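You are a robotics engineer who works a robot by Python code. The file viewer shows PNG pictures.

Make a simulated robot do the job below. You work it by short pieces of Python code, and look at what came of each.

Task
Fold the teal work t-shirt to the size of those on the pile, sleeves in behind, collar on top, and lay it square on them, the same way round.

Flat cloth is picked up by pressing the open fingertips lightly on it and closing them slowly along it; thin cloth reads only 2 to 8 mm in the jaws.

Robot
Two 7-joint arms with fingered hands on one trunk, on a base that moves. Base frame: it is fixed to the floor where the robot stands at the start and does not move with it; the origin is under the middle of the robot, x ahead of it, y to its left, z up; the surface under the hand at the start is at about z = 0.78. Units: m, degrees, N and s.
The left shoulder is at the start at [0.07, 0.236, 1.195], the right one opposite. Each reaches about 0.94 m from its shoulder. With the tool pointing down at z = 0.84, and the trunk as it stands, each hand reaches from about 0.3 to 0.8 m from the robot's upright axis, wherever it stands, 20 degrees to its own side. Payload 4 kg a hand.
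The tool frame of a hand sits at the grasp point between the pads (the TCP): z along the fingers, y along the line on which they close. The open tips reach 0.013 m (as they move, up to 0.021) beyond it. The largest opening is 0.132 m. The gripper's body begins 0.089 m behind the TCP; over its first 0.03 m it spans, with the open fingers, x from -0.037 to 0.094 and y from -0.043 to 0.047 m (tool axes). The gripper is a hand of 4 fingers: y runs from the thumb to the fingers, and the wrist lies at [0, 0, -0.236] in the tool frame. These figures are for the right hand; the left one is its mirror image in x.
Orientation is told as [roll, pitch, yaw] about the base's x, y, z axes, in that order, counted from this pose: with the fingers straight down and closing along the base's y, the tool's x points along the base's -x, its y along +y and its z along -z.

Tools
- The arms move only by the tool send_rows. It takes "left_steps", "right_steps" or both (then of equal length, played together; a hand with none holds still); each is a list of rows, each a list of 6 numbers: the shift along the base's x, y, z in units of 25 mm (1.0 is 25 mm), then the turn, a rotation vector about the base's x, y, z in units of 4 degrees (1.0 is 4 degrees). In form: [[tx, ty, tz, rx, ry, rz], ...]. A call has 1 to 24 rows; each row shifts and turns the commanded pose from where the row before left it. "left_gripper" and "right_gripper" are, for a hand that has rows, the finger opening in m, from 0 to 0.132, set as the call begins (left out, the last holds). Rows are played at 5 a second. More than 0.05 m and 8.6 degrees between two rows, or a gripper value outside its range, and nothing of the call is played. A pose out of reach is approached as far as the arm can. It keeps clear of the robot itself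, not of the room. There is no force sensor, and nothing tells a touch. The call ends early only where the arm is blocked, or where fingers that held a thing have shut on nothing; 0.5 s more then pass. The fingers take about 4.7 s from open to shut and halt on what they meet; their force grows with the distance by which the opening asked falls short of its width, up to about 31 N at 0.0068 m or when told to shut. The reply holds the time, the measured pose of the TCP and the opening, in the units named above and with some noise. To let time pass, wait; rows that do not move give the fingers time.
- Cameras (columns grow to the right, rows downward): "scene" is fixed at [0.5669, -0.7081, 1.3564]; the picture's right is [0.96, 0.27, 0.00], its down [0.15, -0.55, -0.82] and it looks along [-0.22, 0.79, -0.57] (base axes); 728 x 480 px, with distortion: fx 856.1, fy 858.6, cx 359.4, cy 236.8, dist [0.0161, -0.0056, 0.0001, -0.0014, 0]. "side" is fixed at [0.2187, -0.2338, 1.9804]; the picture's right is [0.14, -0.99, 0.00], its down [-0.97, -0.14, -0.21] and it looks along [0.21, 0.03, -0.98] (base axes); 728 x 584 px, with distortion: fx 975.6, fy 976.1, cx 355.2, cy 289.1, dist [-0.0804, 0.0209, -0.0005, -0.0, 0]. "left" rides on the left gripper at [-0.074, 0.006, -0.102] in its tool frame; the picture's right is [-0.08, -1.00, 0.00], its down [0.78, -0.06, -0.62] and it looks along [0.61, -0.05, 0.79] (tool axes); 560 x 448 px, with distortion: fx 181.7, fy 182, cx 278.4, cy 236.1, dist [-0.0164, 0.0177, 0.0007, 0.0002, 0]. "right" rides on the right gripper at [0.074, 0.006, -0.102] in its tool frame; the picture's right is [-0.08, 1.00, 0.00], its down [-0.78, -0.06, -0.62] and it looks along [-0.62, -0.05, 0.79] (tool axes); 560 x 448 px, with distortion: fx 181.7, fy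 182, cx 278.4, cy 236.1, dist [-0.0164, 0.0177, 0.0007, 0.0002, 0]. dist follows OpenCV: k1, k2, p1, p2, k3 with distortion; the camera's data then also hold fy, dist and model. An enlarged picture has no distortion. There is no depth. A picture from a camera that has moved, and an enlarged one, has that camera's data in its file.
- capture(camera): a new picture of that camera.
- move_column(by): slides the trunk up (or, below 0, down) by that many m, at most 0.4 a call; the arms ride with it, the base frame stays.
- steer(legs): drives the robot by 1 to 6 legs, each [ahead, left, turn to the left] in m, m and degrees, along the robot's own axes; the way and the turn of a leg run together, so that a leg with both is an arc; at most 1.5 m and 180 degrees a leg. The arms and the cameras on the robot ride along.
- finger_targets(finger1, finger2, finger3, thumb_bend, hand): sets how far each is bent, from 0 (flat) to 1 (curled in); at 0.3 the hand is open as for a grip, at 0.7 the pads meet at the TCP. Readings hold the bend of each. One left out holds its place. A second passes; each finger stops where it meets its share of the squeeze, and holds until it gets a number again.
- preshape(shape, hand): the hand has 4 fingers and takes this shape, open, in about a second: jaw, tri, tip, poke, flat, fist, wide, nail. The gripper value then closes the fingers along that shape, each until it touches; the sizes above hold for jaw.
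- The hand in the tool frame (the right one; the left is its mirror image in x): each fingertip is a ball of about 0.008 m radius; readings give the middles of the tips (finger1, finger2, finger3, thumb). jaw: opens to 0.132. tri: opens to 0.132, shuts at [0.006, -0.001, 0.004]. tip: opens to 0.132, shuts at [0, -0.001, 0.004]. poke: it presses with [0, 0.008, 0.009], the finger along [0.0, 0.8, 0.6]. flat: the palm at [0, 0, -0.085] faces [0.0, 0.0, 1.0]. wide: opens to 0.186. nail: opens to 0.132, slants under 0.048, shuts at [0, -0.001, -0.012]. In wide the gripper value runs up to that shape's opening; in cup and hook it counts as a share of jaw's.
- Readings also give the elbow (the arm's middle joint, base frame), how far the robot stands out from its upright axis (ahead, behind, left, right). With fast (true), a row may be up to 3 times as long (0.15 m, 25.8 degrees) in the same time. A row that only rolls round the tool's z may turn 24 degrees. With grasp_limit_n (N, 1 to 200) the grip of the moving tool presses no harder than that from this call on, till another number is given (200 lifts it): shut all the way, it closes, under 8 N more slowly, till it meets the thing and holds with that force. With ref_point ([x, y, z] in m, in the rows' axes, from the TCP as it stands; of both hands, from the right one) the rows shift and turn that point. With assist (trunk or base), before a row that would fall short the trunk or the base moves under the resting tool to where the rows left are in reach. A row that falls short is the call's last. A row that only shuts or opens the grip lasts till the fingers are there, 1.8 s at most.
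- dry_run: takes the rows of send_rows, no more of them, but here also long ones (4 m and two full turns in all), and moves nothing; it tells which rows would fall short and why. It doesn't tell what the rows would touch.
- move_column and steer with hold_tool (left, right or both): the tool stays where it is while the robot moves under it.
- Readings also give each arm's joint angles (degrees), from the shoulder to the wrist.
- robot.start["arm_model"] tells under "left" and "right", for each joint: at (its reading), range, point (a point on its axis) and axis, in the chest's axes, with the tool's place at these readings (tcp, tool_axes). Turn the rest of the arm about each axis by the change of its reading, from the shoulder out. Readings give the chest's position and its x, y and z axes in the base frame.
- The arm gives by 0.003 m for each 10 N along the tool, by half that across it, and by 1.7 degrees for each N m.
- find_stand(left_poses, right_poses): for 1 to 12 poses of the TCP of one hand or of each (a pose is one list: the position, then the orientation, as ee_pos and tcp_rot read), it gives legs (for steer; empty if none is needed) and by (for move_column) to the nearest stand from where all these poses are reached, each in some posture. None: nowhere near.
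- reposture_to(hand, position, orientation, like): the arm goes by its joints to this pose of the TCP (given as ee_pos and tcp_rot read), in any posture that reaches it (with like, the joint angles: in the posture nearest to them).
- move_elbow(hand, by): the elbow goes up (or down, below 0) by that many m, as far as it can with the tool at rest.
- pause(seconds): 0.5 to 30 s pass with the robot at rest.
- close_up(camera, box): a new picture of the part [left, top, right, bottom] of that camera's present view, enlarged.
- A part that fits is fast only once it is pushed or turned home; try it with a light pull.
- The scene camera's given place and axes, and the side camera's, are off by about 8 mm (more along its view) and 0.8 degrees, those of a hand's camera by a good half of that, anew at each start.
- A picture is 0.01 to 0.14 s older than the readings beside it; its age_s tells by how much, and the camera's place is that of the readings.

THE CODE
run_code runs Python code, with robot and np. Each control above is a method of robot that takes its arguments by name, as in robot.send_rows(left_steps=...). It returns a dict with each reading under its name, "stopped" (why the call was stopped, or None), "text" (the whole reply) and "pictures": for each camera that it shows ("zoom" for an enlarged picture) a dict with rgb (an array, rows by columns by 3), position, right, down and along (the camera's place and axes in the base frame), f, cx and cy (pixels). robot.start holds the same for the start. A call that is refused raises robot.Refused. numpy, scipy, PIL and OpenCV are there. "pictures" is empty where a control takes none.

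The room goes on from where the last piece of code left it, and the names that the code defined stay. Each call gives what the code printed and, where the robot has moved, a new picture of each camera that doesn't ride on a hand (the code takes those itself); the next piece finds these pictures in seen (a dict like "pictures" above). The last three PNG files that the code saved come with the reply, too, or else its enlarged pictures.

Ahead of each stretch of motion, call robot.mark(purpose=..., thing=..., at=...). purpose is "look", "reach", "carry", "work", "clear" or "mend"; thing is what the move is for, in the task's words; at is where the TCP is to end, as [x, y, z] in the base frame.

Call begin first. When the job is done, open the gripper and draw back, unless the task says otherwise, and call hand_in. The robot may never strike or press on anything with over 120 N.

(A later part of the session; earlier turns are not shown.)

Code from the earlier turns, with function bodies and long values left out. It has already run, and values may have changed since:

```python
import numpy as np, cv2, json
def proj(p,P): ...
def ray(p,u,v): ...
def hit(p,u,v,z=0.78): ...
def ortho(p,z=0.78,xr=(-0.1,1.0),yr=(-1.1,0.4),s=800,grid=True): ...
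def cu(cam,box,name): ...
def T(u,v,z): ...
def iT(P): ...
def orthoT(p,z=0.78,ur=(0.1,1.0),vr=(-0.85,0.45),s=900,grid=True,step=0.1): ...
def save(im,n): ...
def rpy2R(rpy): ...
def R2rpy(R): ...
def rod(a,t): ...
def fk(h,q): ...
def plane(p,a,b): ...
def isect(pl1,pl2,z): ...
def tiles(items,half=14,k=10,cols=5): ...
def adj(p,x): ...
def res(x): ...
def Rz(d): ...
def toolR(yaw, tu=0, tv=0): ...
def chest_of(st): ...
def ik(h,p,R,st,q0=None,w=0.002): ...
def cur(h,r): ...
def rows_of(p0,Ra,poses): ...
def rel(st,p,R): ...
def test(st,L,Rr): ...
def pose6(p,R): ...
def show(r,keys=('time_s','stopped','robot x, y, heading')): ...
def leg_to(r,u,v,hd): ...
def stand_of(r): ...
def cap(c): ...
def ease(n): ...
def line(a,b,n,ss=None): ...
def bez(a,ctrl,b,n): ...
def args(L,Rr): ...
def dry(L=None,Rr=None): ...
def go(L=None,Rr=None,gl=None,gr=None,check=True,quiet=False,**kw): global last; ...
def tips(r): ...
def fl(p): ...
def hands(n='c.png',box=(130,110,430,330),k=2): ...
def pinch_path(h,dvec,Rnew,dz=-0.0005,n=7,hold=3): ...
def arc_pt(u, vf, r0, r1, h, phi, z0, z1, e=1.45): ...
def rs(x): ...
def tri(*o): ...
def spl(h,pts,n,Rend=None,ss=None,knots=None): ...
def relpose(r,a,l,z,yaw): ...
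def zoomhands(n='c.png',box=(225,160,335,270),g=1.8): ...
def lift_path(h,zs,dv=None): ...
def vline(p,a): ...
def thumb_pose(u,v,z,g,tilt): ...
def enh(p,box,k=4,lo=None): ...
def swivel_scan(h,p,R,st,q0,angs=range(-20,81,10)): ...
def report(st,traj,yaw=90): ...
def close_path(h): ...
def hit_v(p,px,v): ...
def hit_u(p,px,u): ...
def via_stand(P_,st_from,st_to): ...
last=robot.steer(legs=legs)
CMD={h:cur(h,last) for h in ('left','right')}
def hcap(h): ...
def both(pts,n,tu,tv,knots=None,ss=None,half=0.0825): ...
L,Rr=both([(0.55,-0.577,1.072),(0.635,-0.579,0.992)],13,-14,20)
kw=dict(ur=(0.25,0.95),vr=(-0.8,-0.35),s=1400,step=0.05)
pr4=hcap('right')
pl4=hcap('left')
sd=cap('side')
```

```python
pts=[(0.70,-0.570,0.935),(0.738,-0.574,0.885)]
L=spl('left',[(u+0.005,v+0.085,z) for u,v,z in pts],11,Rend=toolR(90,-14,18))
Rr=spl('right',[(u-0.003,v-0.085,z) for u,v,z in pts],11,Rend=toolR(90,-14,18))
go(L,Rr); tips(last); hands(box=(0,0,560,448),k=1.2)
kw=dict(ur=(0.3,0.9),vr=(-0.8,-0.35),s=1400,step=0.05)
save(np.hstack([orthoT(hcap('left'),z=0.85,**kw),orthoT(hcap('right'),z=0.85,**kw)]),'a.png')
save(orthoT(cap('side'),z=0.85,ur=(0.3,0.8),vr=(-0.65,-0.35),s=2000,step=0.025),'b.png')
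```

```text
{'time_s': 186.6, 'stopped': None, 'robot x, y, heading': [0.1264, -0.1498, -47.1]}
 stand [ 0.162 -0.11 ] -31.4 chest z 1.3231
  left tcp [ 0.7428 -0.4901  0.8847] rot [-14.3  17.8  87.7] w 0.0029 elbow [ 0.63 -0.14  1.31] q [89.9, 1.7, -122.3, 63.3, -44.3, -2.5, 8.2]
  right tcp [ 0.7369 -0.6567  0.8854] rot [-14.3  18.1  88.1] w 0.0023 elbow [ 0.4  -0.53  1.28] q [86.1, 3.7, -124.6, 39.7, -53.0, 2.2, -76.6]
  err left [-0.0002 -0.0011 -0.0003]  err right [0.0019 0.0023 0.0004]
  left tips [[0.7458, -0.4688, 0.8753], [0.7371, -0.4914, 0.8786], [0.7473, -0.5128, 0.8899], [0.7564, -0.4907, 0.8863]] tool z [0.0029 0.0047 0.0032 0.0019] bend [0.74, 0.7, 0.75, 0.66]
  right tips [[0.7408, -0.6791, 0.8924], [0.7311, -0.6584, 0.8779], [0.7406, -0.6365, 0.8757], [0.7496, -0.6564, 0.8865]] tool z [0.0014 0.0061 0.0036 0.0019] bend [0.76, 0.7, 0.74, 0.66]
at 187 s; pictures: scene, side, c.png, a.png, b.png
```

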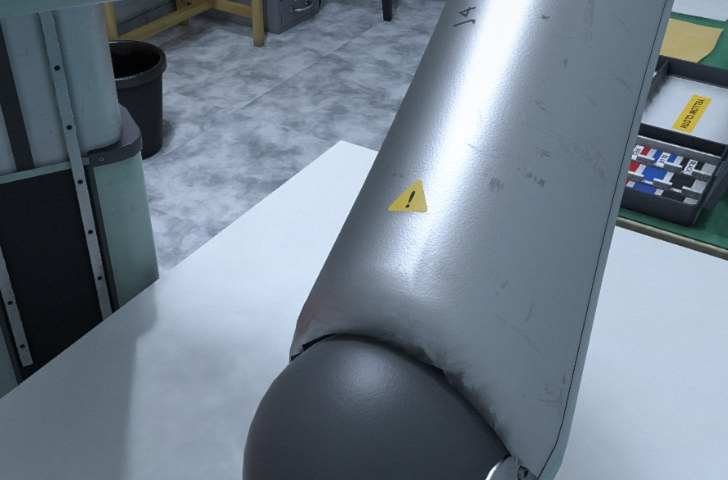

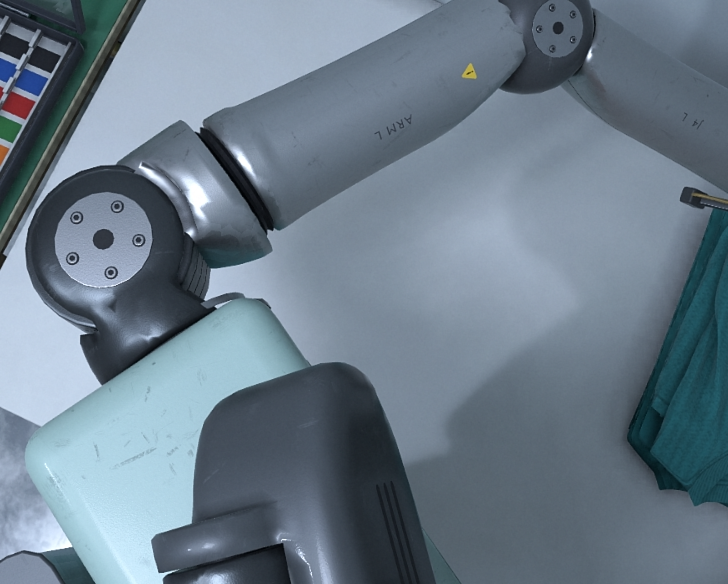

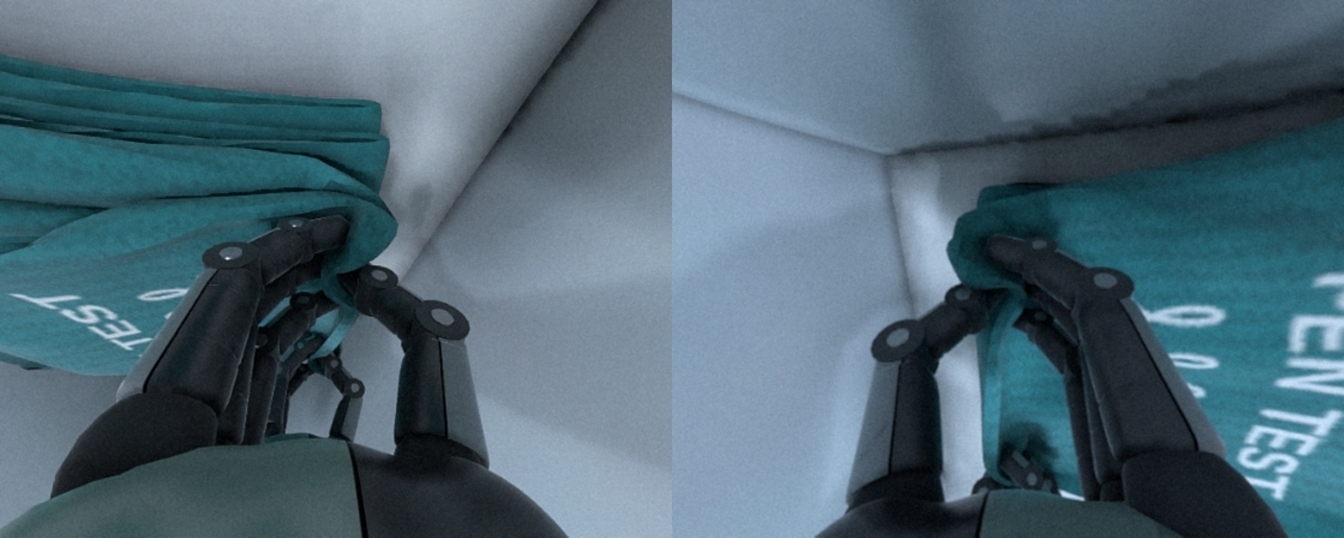

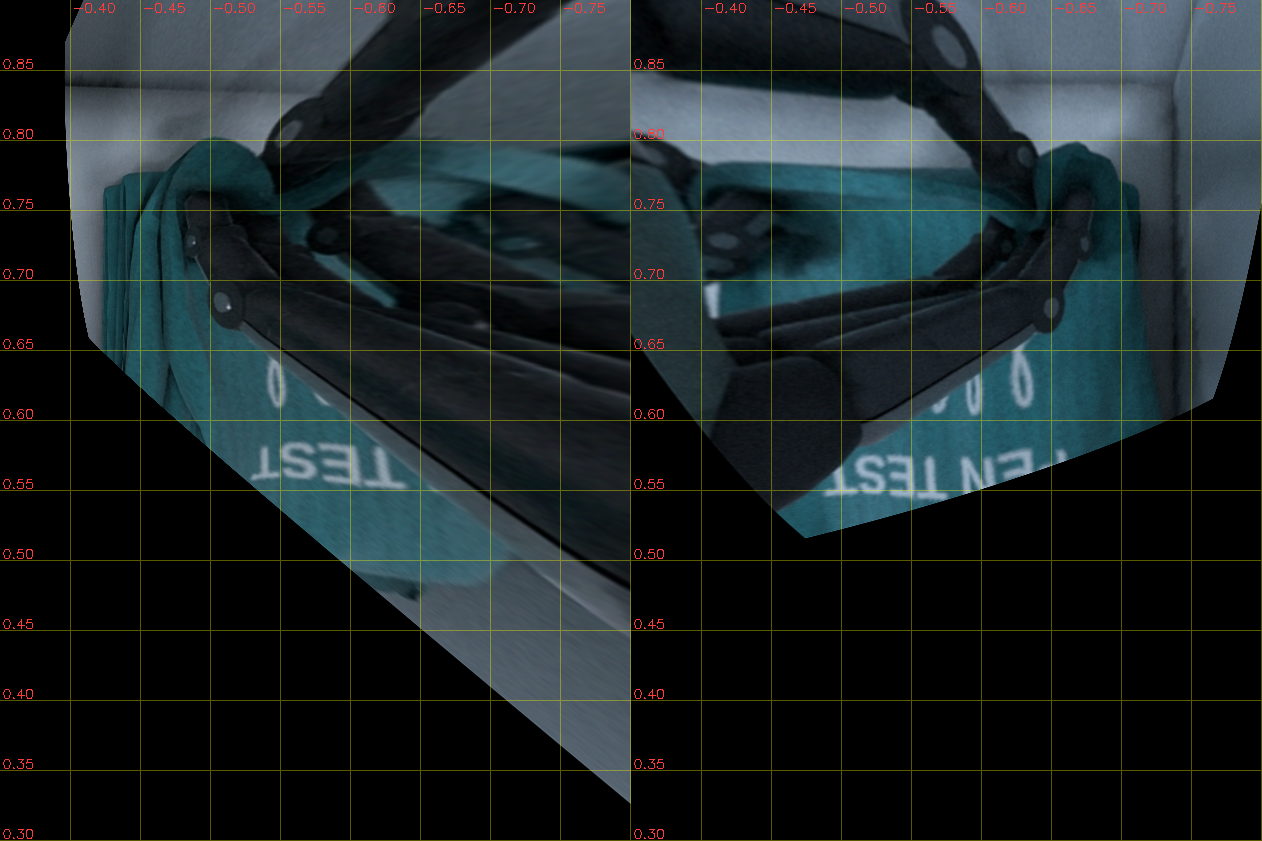

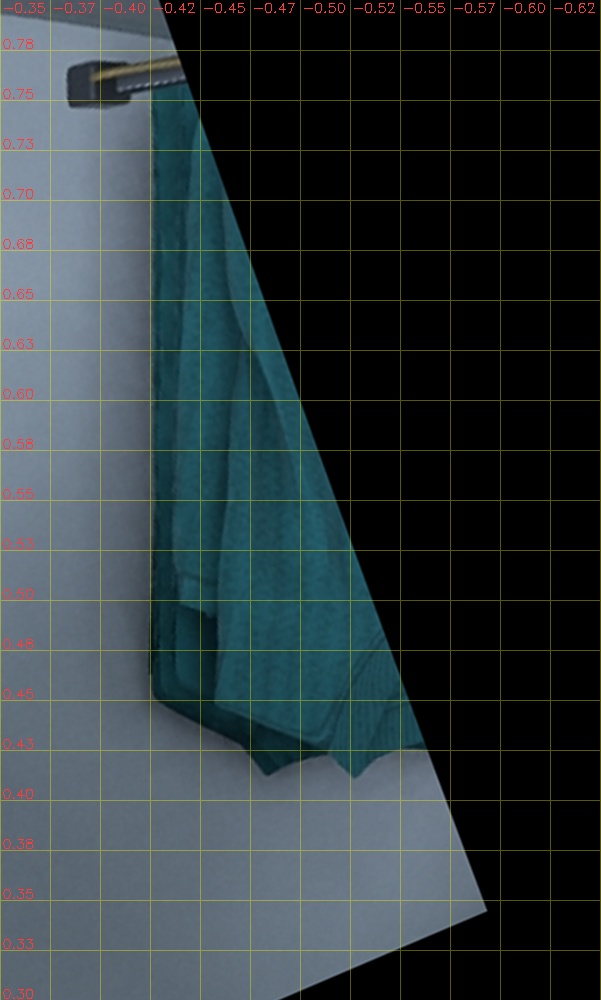

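```python
pL=T(0.745,-0.495,0.876); pR=T(0.741,-0.663,0.876); Rf=toolR(90,-14,19)
go(line(CMD['left'],(pL,Rf),3),line(CMD['right'],(pR,Rf),3),quiet=True)
robot.mark(purpose='clear',thing='folded teal t-shirt on the pile',at=fl(T(0.72,-0.55,0.97)))
du=[0.003,0.006,0.010,0.014,0.018,0.021,0.022,0.018,0.008,-0.008]; dz=[0.001,0.002,0.003,0.005,0.009,0.017,0.030,0.048,0.070,0.092]; dv=[0,0,0,0,0,0.001,0.003,0.008,0.016,0.026]
tu=[-14,-14,-14.5,-15,-15.5,-16,-16,-16,-16,-16]
Lp=[(pL+T(a,c_,b),toolR(90,t,19)) for a,b,c_,t in zip(du,dz,dv,tu)]; Rp=[(pR+T(a,c_,b),toolR(90,t,19)) for a,b,c_,t in zip(du,dz,dv,tu)]
go(Lp,Rp,gl=0.04,gr=0.04); tips(last); hands(box=(0,0,560,448),k=1.2)
kw=dict(ur=(0.3,0.9),vr=(-0.8,-0.35),s=1400,step=0.05)
save(np.hstack([orthoT(hcap('left'),z=0.855,**kw),orthoT(hcap('right'),z=0.855,**kw)]),'a.png')
save(orthoT(cap('side'),z=0.85,ur=(0.3,0.8),vr=(-0.65,-0.35),s=2000,step=0.025),'b.png')
```

```text
err left [-0.0011 -0.0005  0.0002]  err right [0.0021 0.002  0.001 ]
{'time_s': 191.0, 'stopped': None, 'robot x, y, heading': [0.1265, -0.1498, -47.1]}
 stand [ 0.162 -0.11 ] -31.4 chest z 1.3244
  left tcp [ 0.7367 -0.4664  0.968 ] rot [-16.6  19.   87. ] w 0.0403 elbow [ 0.65 -0.1   1.37] q [99.8, 9.1, -119.2, 79.9, -49.2, -6.2, 13.9]
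  right tcp [ 0.7334 -0.636   0.9686] rot [-16.7  18.9  87.2] w 0.04 elbow [ 0.38 -0.56  1.34] q [95.4, 10.4, -118.1, 57.7, -60.1, -4.9, -70.8]
  err left [-0.0003  0.0026  0.    ]  err right [0.0004 0.001  0.0006]
  left tips [[0.7122, -0.4479, 0.9482], [0.7114, -0.4701, 0.9559], [0.7099, -0.491, 0.9634], [0.7654, -0.4667, 0.9714]] tool z [0.0053 0.0054 0.005  0.0047] bend [0.58, 0.58, 0.58, 0.58]
  right tips [[0.7067, -0.6614, 0.9639], [0.7077, -0.6398, 0.9564], [0.7103, -0.6174, 0.949], [0.7633, -0.6354, 0.974]] tool z [0.0052 0.0053 0.0055 0.0031] bend [0.58, 0.58, 0.58, 0.58]
at 191 s; pictures: scene, side, c.png, a.png, b.png
```

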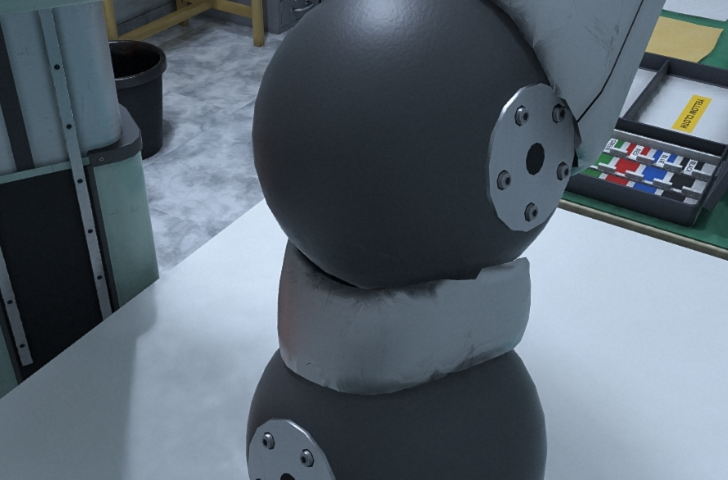

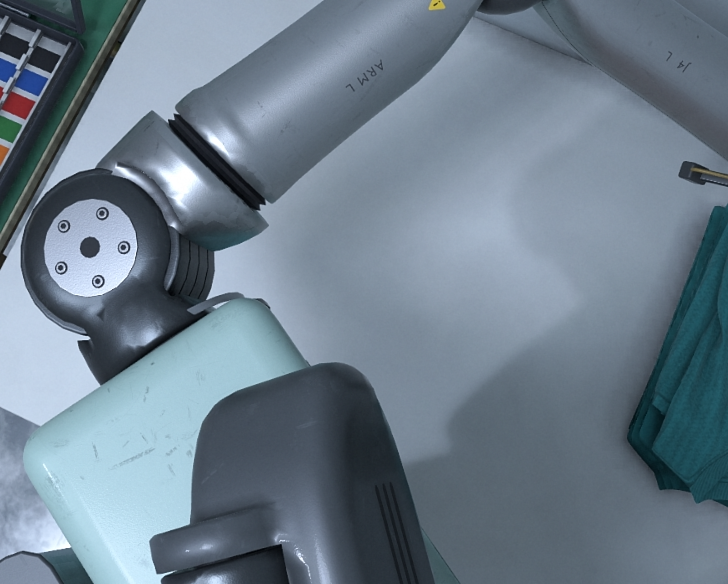

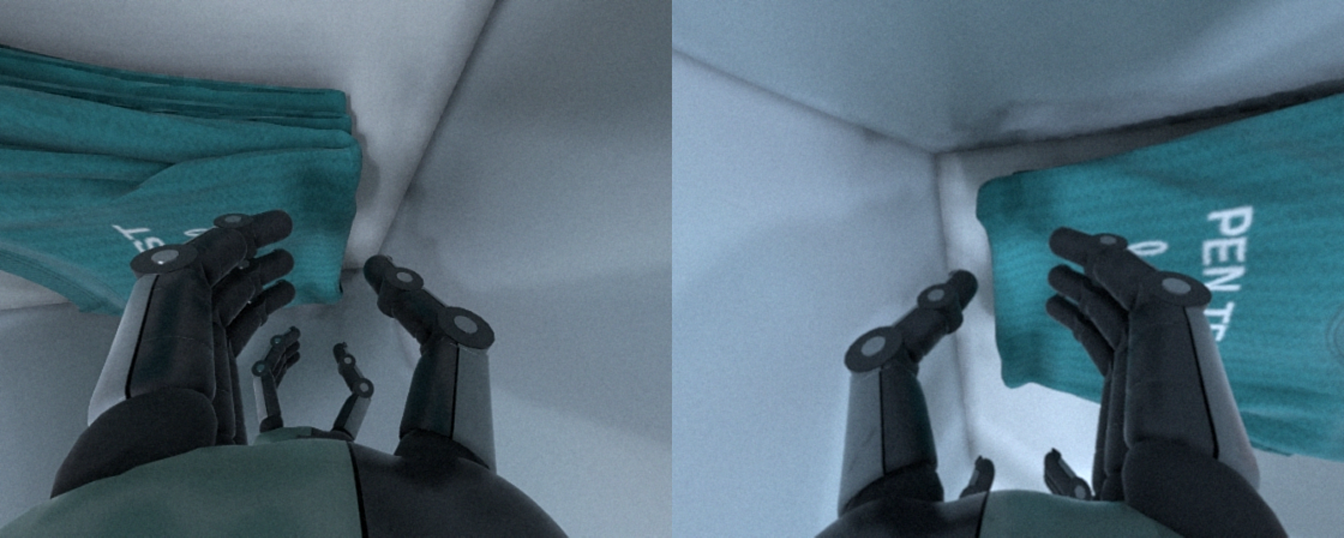

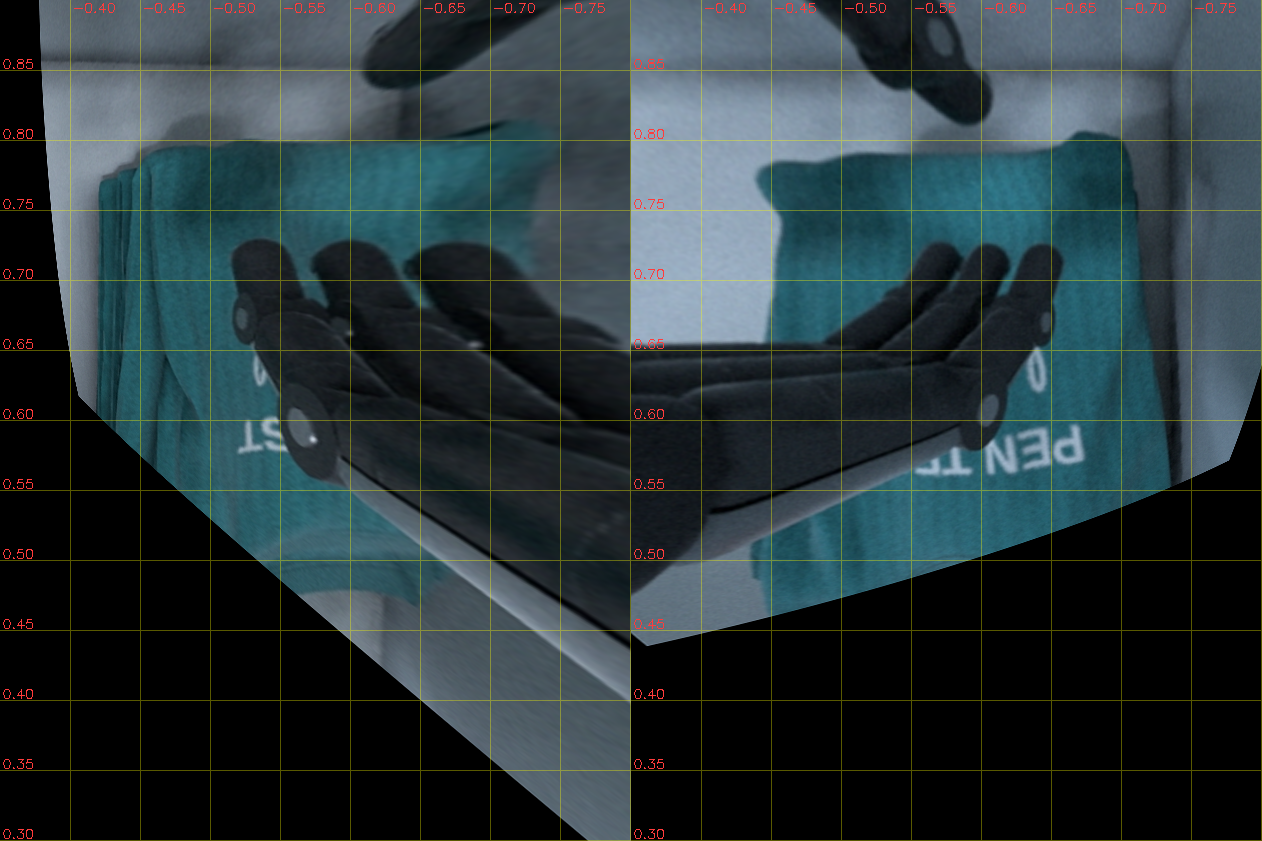

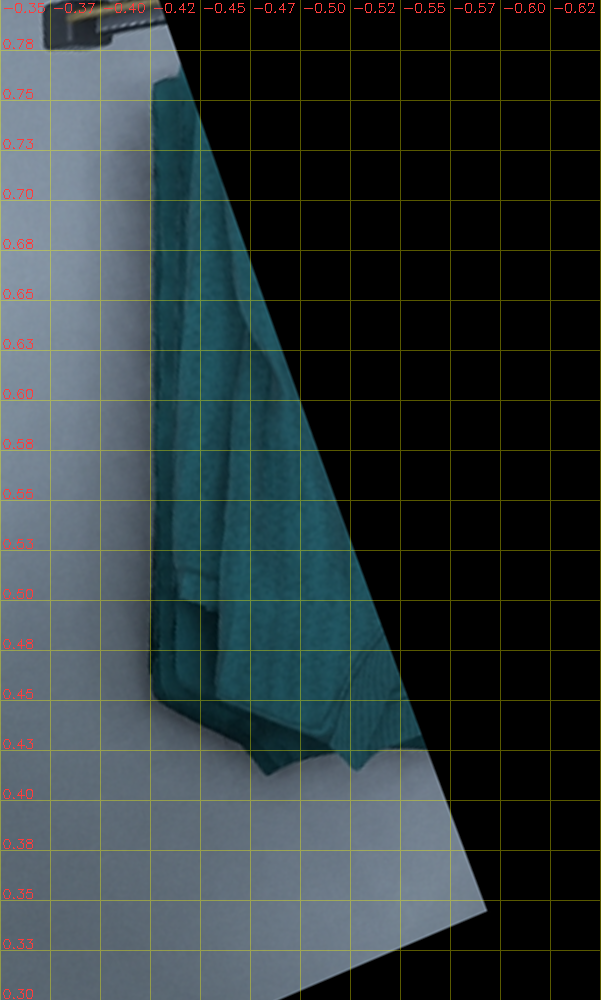

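```python
ps=cap('side'); pc=cap('scene')
from PIL import Image
Image.fromarray(ps['rgb']).save('a.png'); Image.fromarray(pc['rgb']).save('b.png')
hands()
print({h:(np.round(iT(CMD[h][0]),3)) for h in CMD})
```

```text
{'left': array([ 0.737, -0.469,  0.968]), 'right': array([ 0.733, -0.637,  0.968])}
at 191 s; pictures: a.png, b.png, c.png
```

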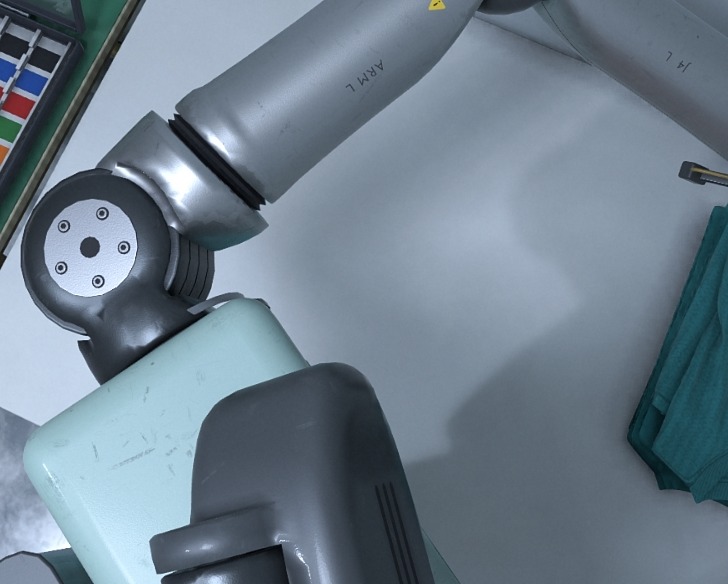

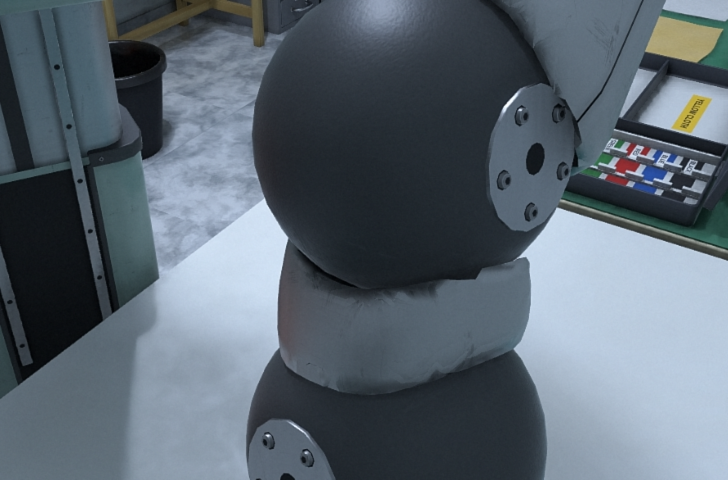

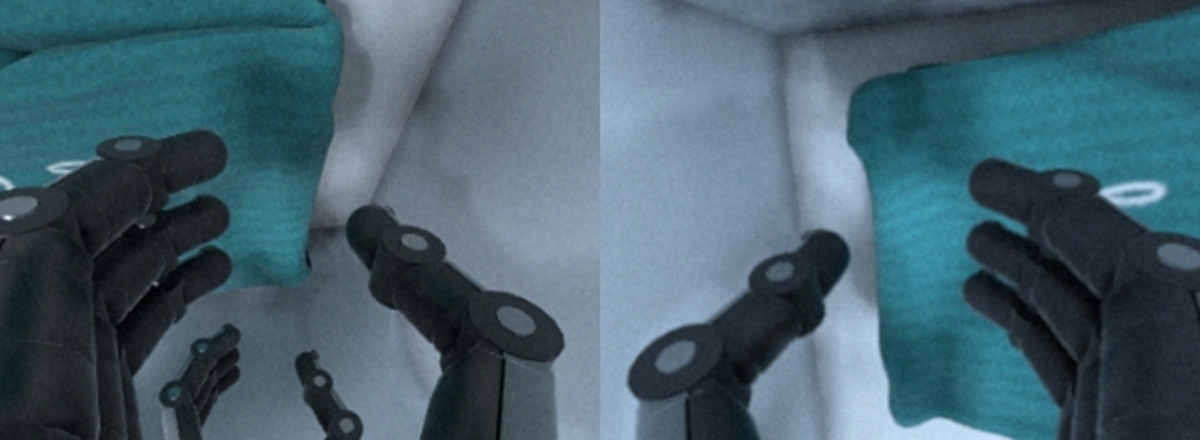

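```python
pl=hcap('left'); pr=hcap('right')
im=np.hstack([pl['rgb'],pr['rgb']]); Image.fromarray(im).resize((1680,672),Image.LANCZOS).save('a.png')
```

```text
at 191 s; pictures: a.png
```

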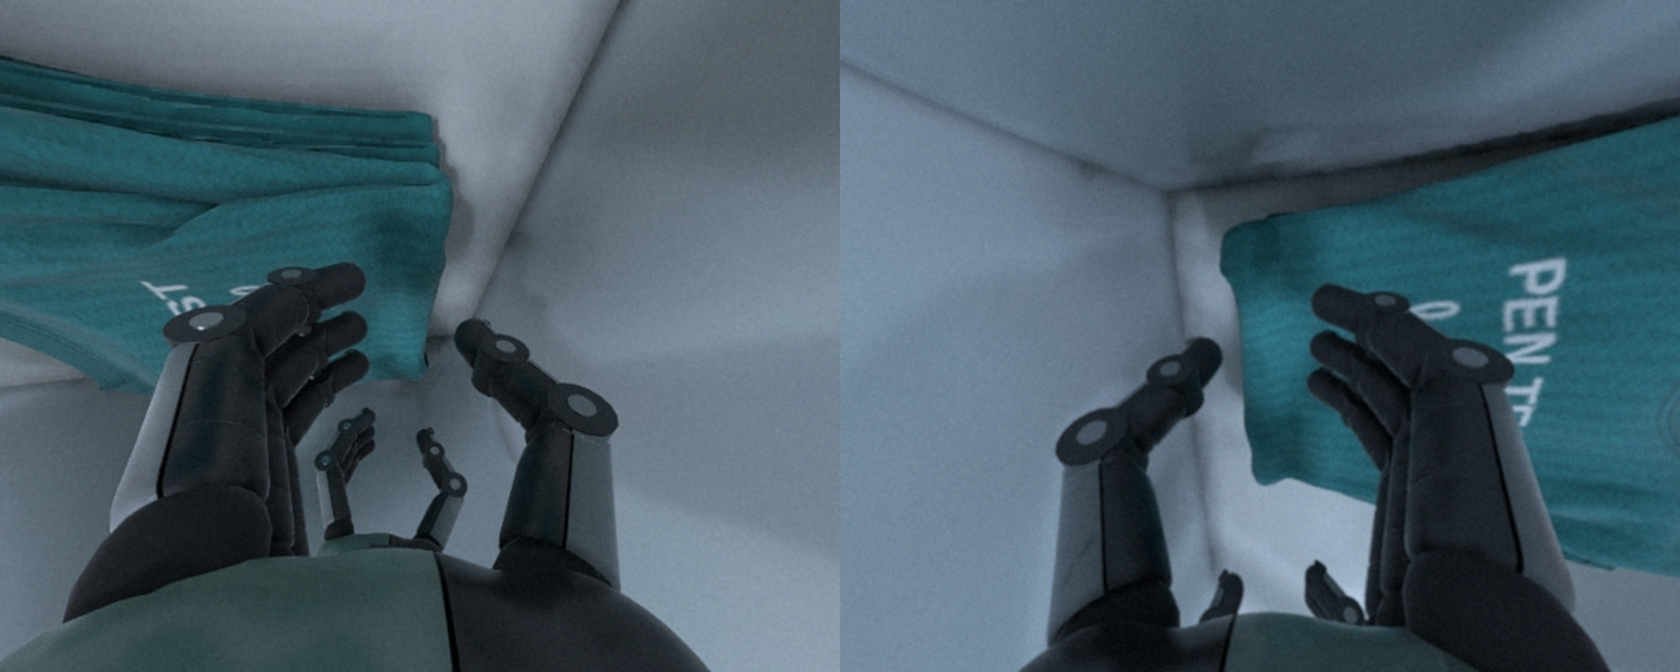

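```python
n=9
L=spl('left',[(0.66,-0.39,1.04),(0.54,-0.27,1.08)],n,Rend=toolR(85,-12,10))
Rr=spl('right',[(0.67,-0.58,1.04),(0.57,-0.49,1.08)],n,Rend=toolR(90,-12,19))
print(dry(L,Rr))
robot.mark(purpose='clear',thing='teal work t-shirt',at=fl(T(0.57,-0.49,1.08)))
go(L,Rr,gl=0.1,gr=0.1)
pl=hcap('left'); pr=hcap('right')
im=np.hstack([pl['rgb'],pr['rgb']]); Image.fromarray(im).resize((1680,672),Image.LANCZOS).save('a.png')
a=orthoT(pr,z=0.85,ur=(0.33,0.88),vr=(-0.80,-0.36),s=1500,step=0.05); b=orthoT(pl,z=0.85,ur=(0.33,0.88),vr=(-0.80,-0.36),s=1500,step=0.05)
save(np.hstack([b,a]),'b.png')
```

```text
every row is in reach
{'time_s': 194.0, 'stopped': None, 'robot x, y, heading': [0.1264, -0.1498, -47.1]}
 stand [ 0.162 -0.11 ] -31.4 chest z 1.3238
  left tcp [ 0.539  -0.2674  1.0797] rot [-12.8   8.7  84.1] w 0.0992 elbow [ 0.65 -0.01  1.48] q [119.8, 21.6, -106.2, 136.3, -70.9, 0.6, 49.8]
  right tcp [ 0.5704 -0.4882  1.0803] rot [-12.7  18.9  87.8] w 0.0983 elbow [ 0.32 -0.56  1.49] q [121.8, 15.9, -119.4, 112.4, -71.4, 0.8, -29.5]
  err left [-0.001   0.0026 -0.0003]  err right [0.0004 0.0018 0.0003]
at 194 s; pictures: scene, side, a.png, b.png
```

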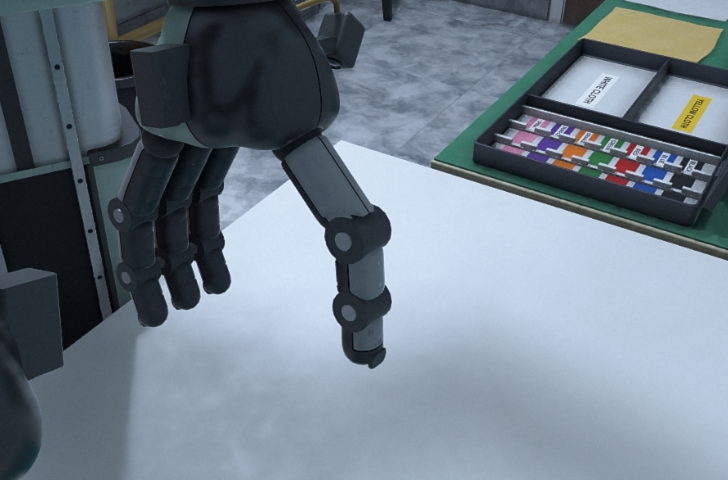

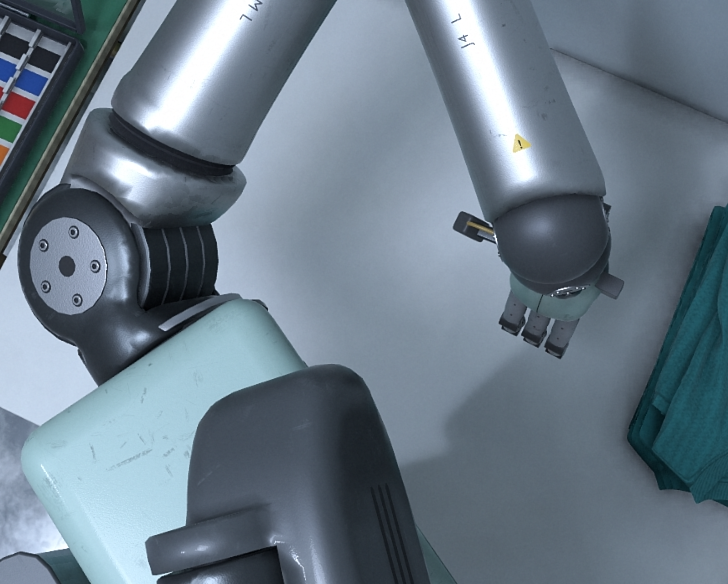

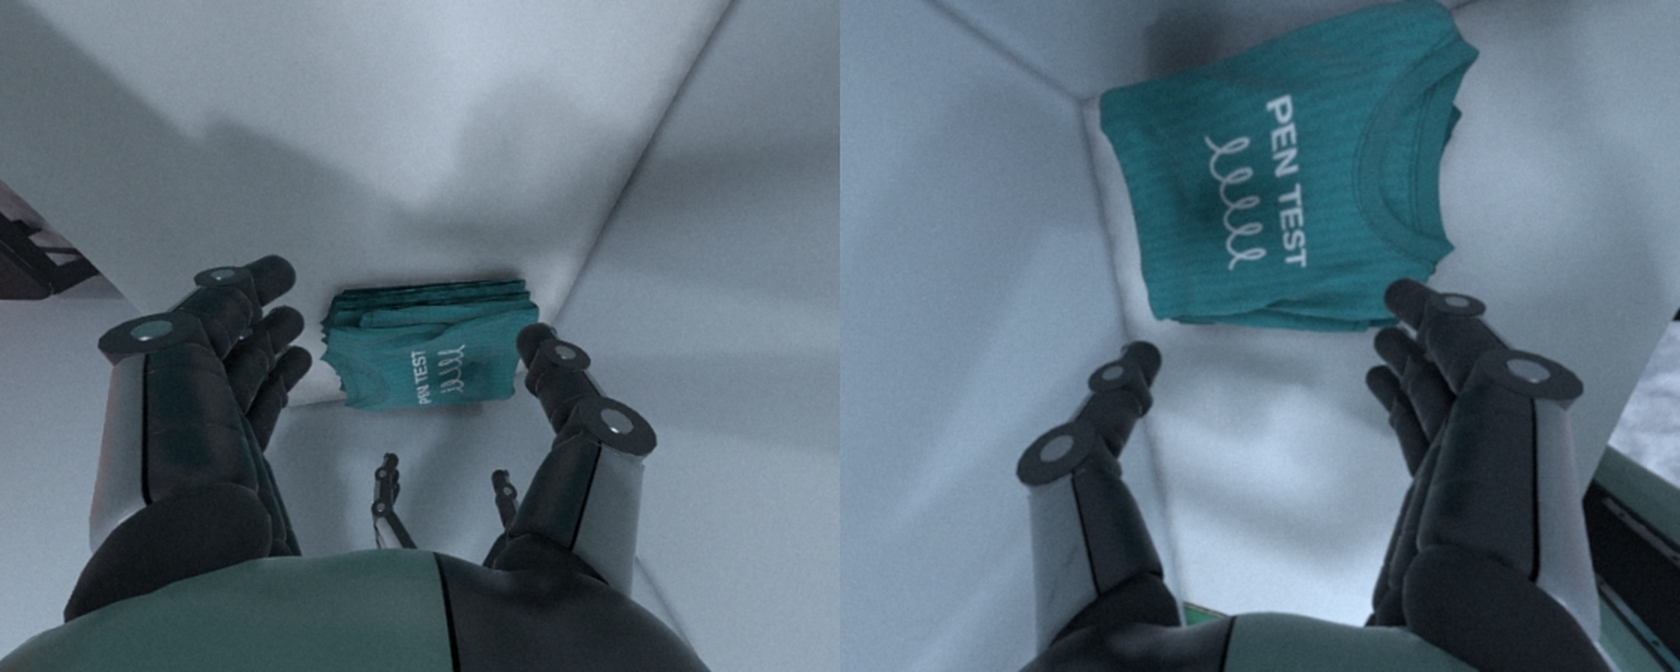

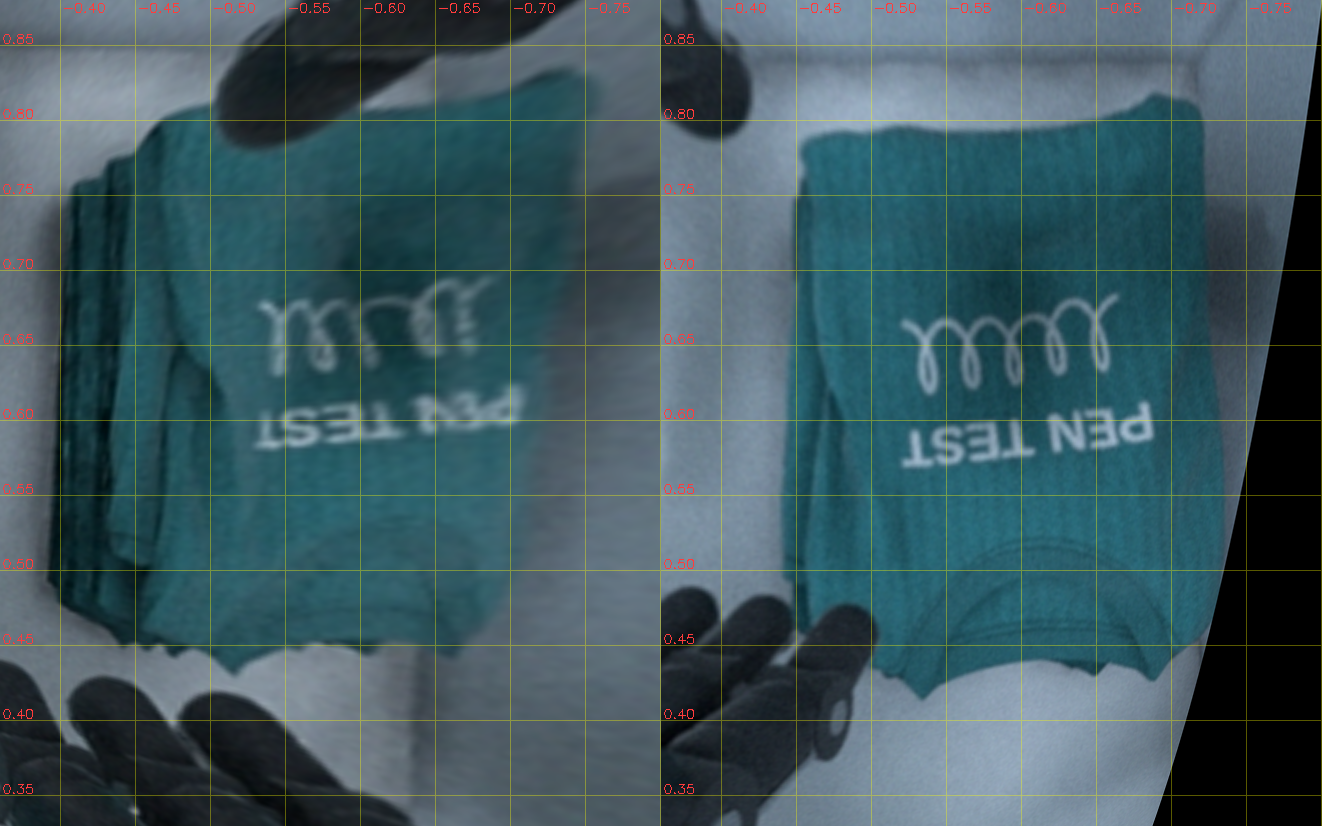

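```python
r=robot.close_up(camera='left',box=[200,165,380,295]); Image.fromarray(r['pictures']['zoom']['rgb']).save('a.png')
r=robot.close_up(camera='right',box=[150,0,450,240]); Image.fromarray(r['pictures']['zoom']['rgb']).save('b.png')
r=robot.close_up(camera='side',box=[560,190,728,520]); Image.fromarray(np.clip(r['pictures']['zoom']['rgb']*1.5,0,255).astype(np.uint8)).save('c.png')
```

```text
at 194 s; pictures: a.png, b.png, c.png
```

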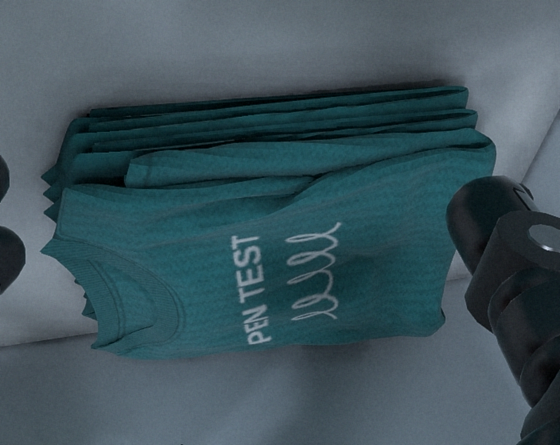

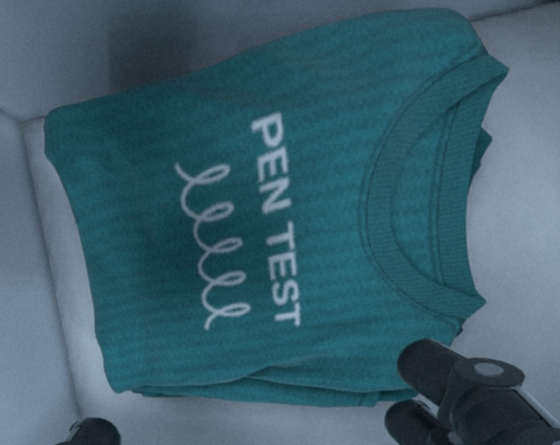

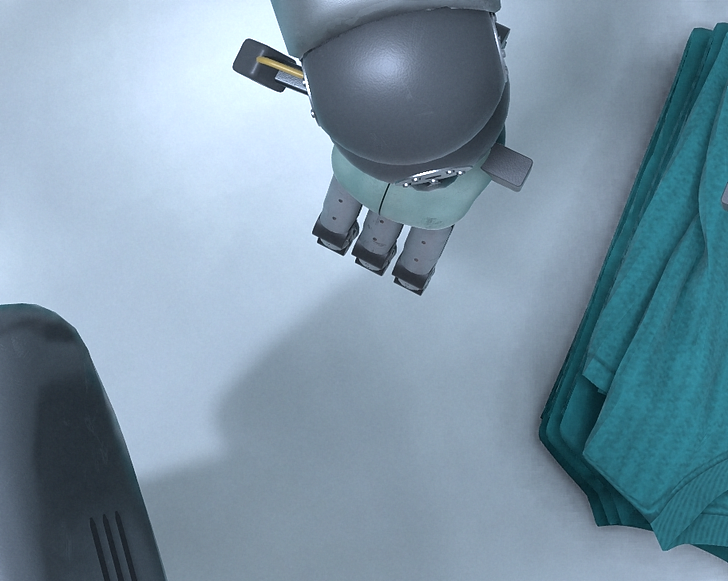

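```python
pr=hcap('right')
a=orthoT(pr,z=0.855,ur=(0.33,0.88),vr=(-0.80,-0.36),s=1500,grid=False).astype(int)
m=((a[...,1]-a[...,0]>28)&(a[...,1]>a[...,2]-22)).astype(np.uint8)
m=cv2.morphologyEx(m,cv2.MORPH_OPEN,np.ones((5,5),np.uint8))
cs,_=cv2.findContours(m,cv2.RETR_EXTERNAL,cv2.CHAIN_APPROX_NONE); c=max(cs,key=cv2.contourArea)
(cx,cy),(w,h),ang=cv2.minAreaRect(c)
print('centre u,v',round(0.88-cy/1500,3),round(-0.36-cx/1500,3),'size',round(w/1500,3),round(h/1500,3),'ang',round(ang,1))
im=a.astype(np.uint8).copy(); cv2.drawContours(im,[c],-1,(255,255,0),1)
cv2.rectangle(im,(int((0.447-0.36)*1500),int((0.88-0.779)*1500)),(int((0.718-0.36)*1500),int((0.88-0.42)*1500)),(255,60,60),1)
save(im,'a.png')
```

```text
centre u,v 0.613 -0.582 size 0.386 0.294 ang 86.5
at 194 s; pictures: a.png
```

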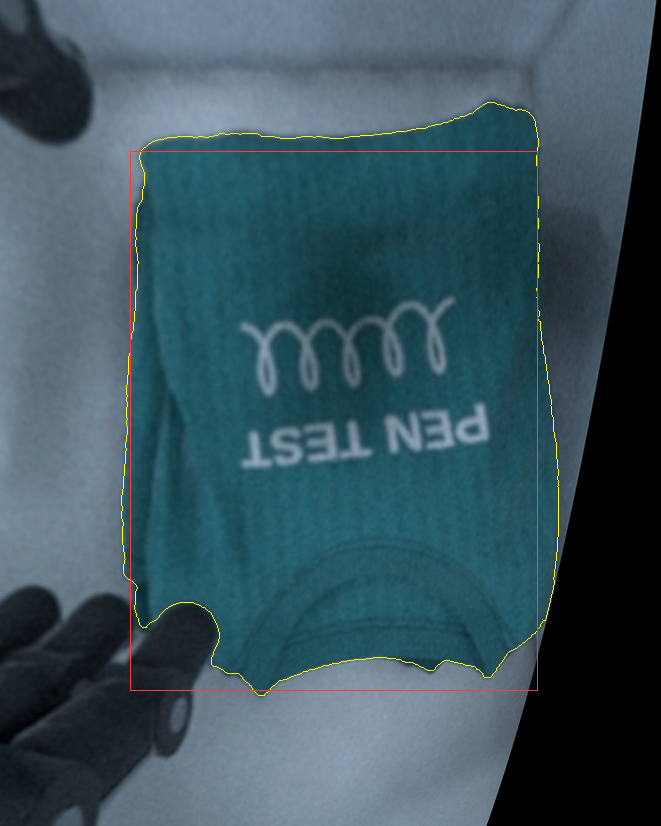

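Request:
hand_in()

```text
Handed in.
```

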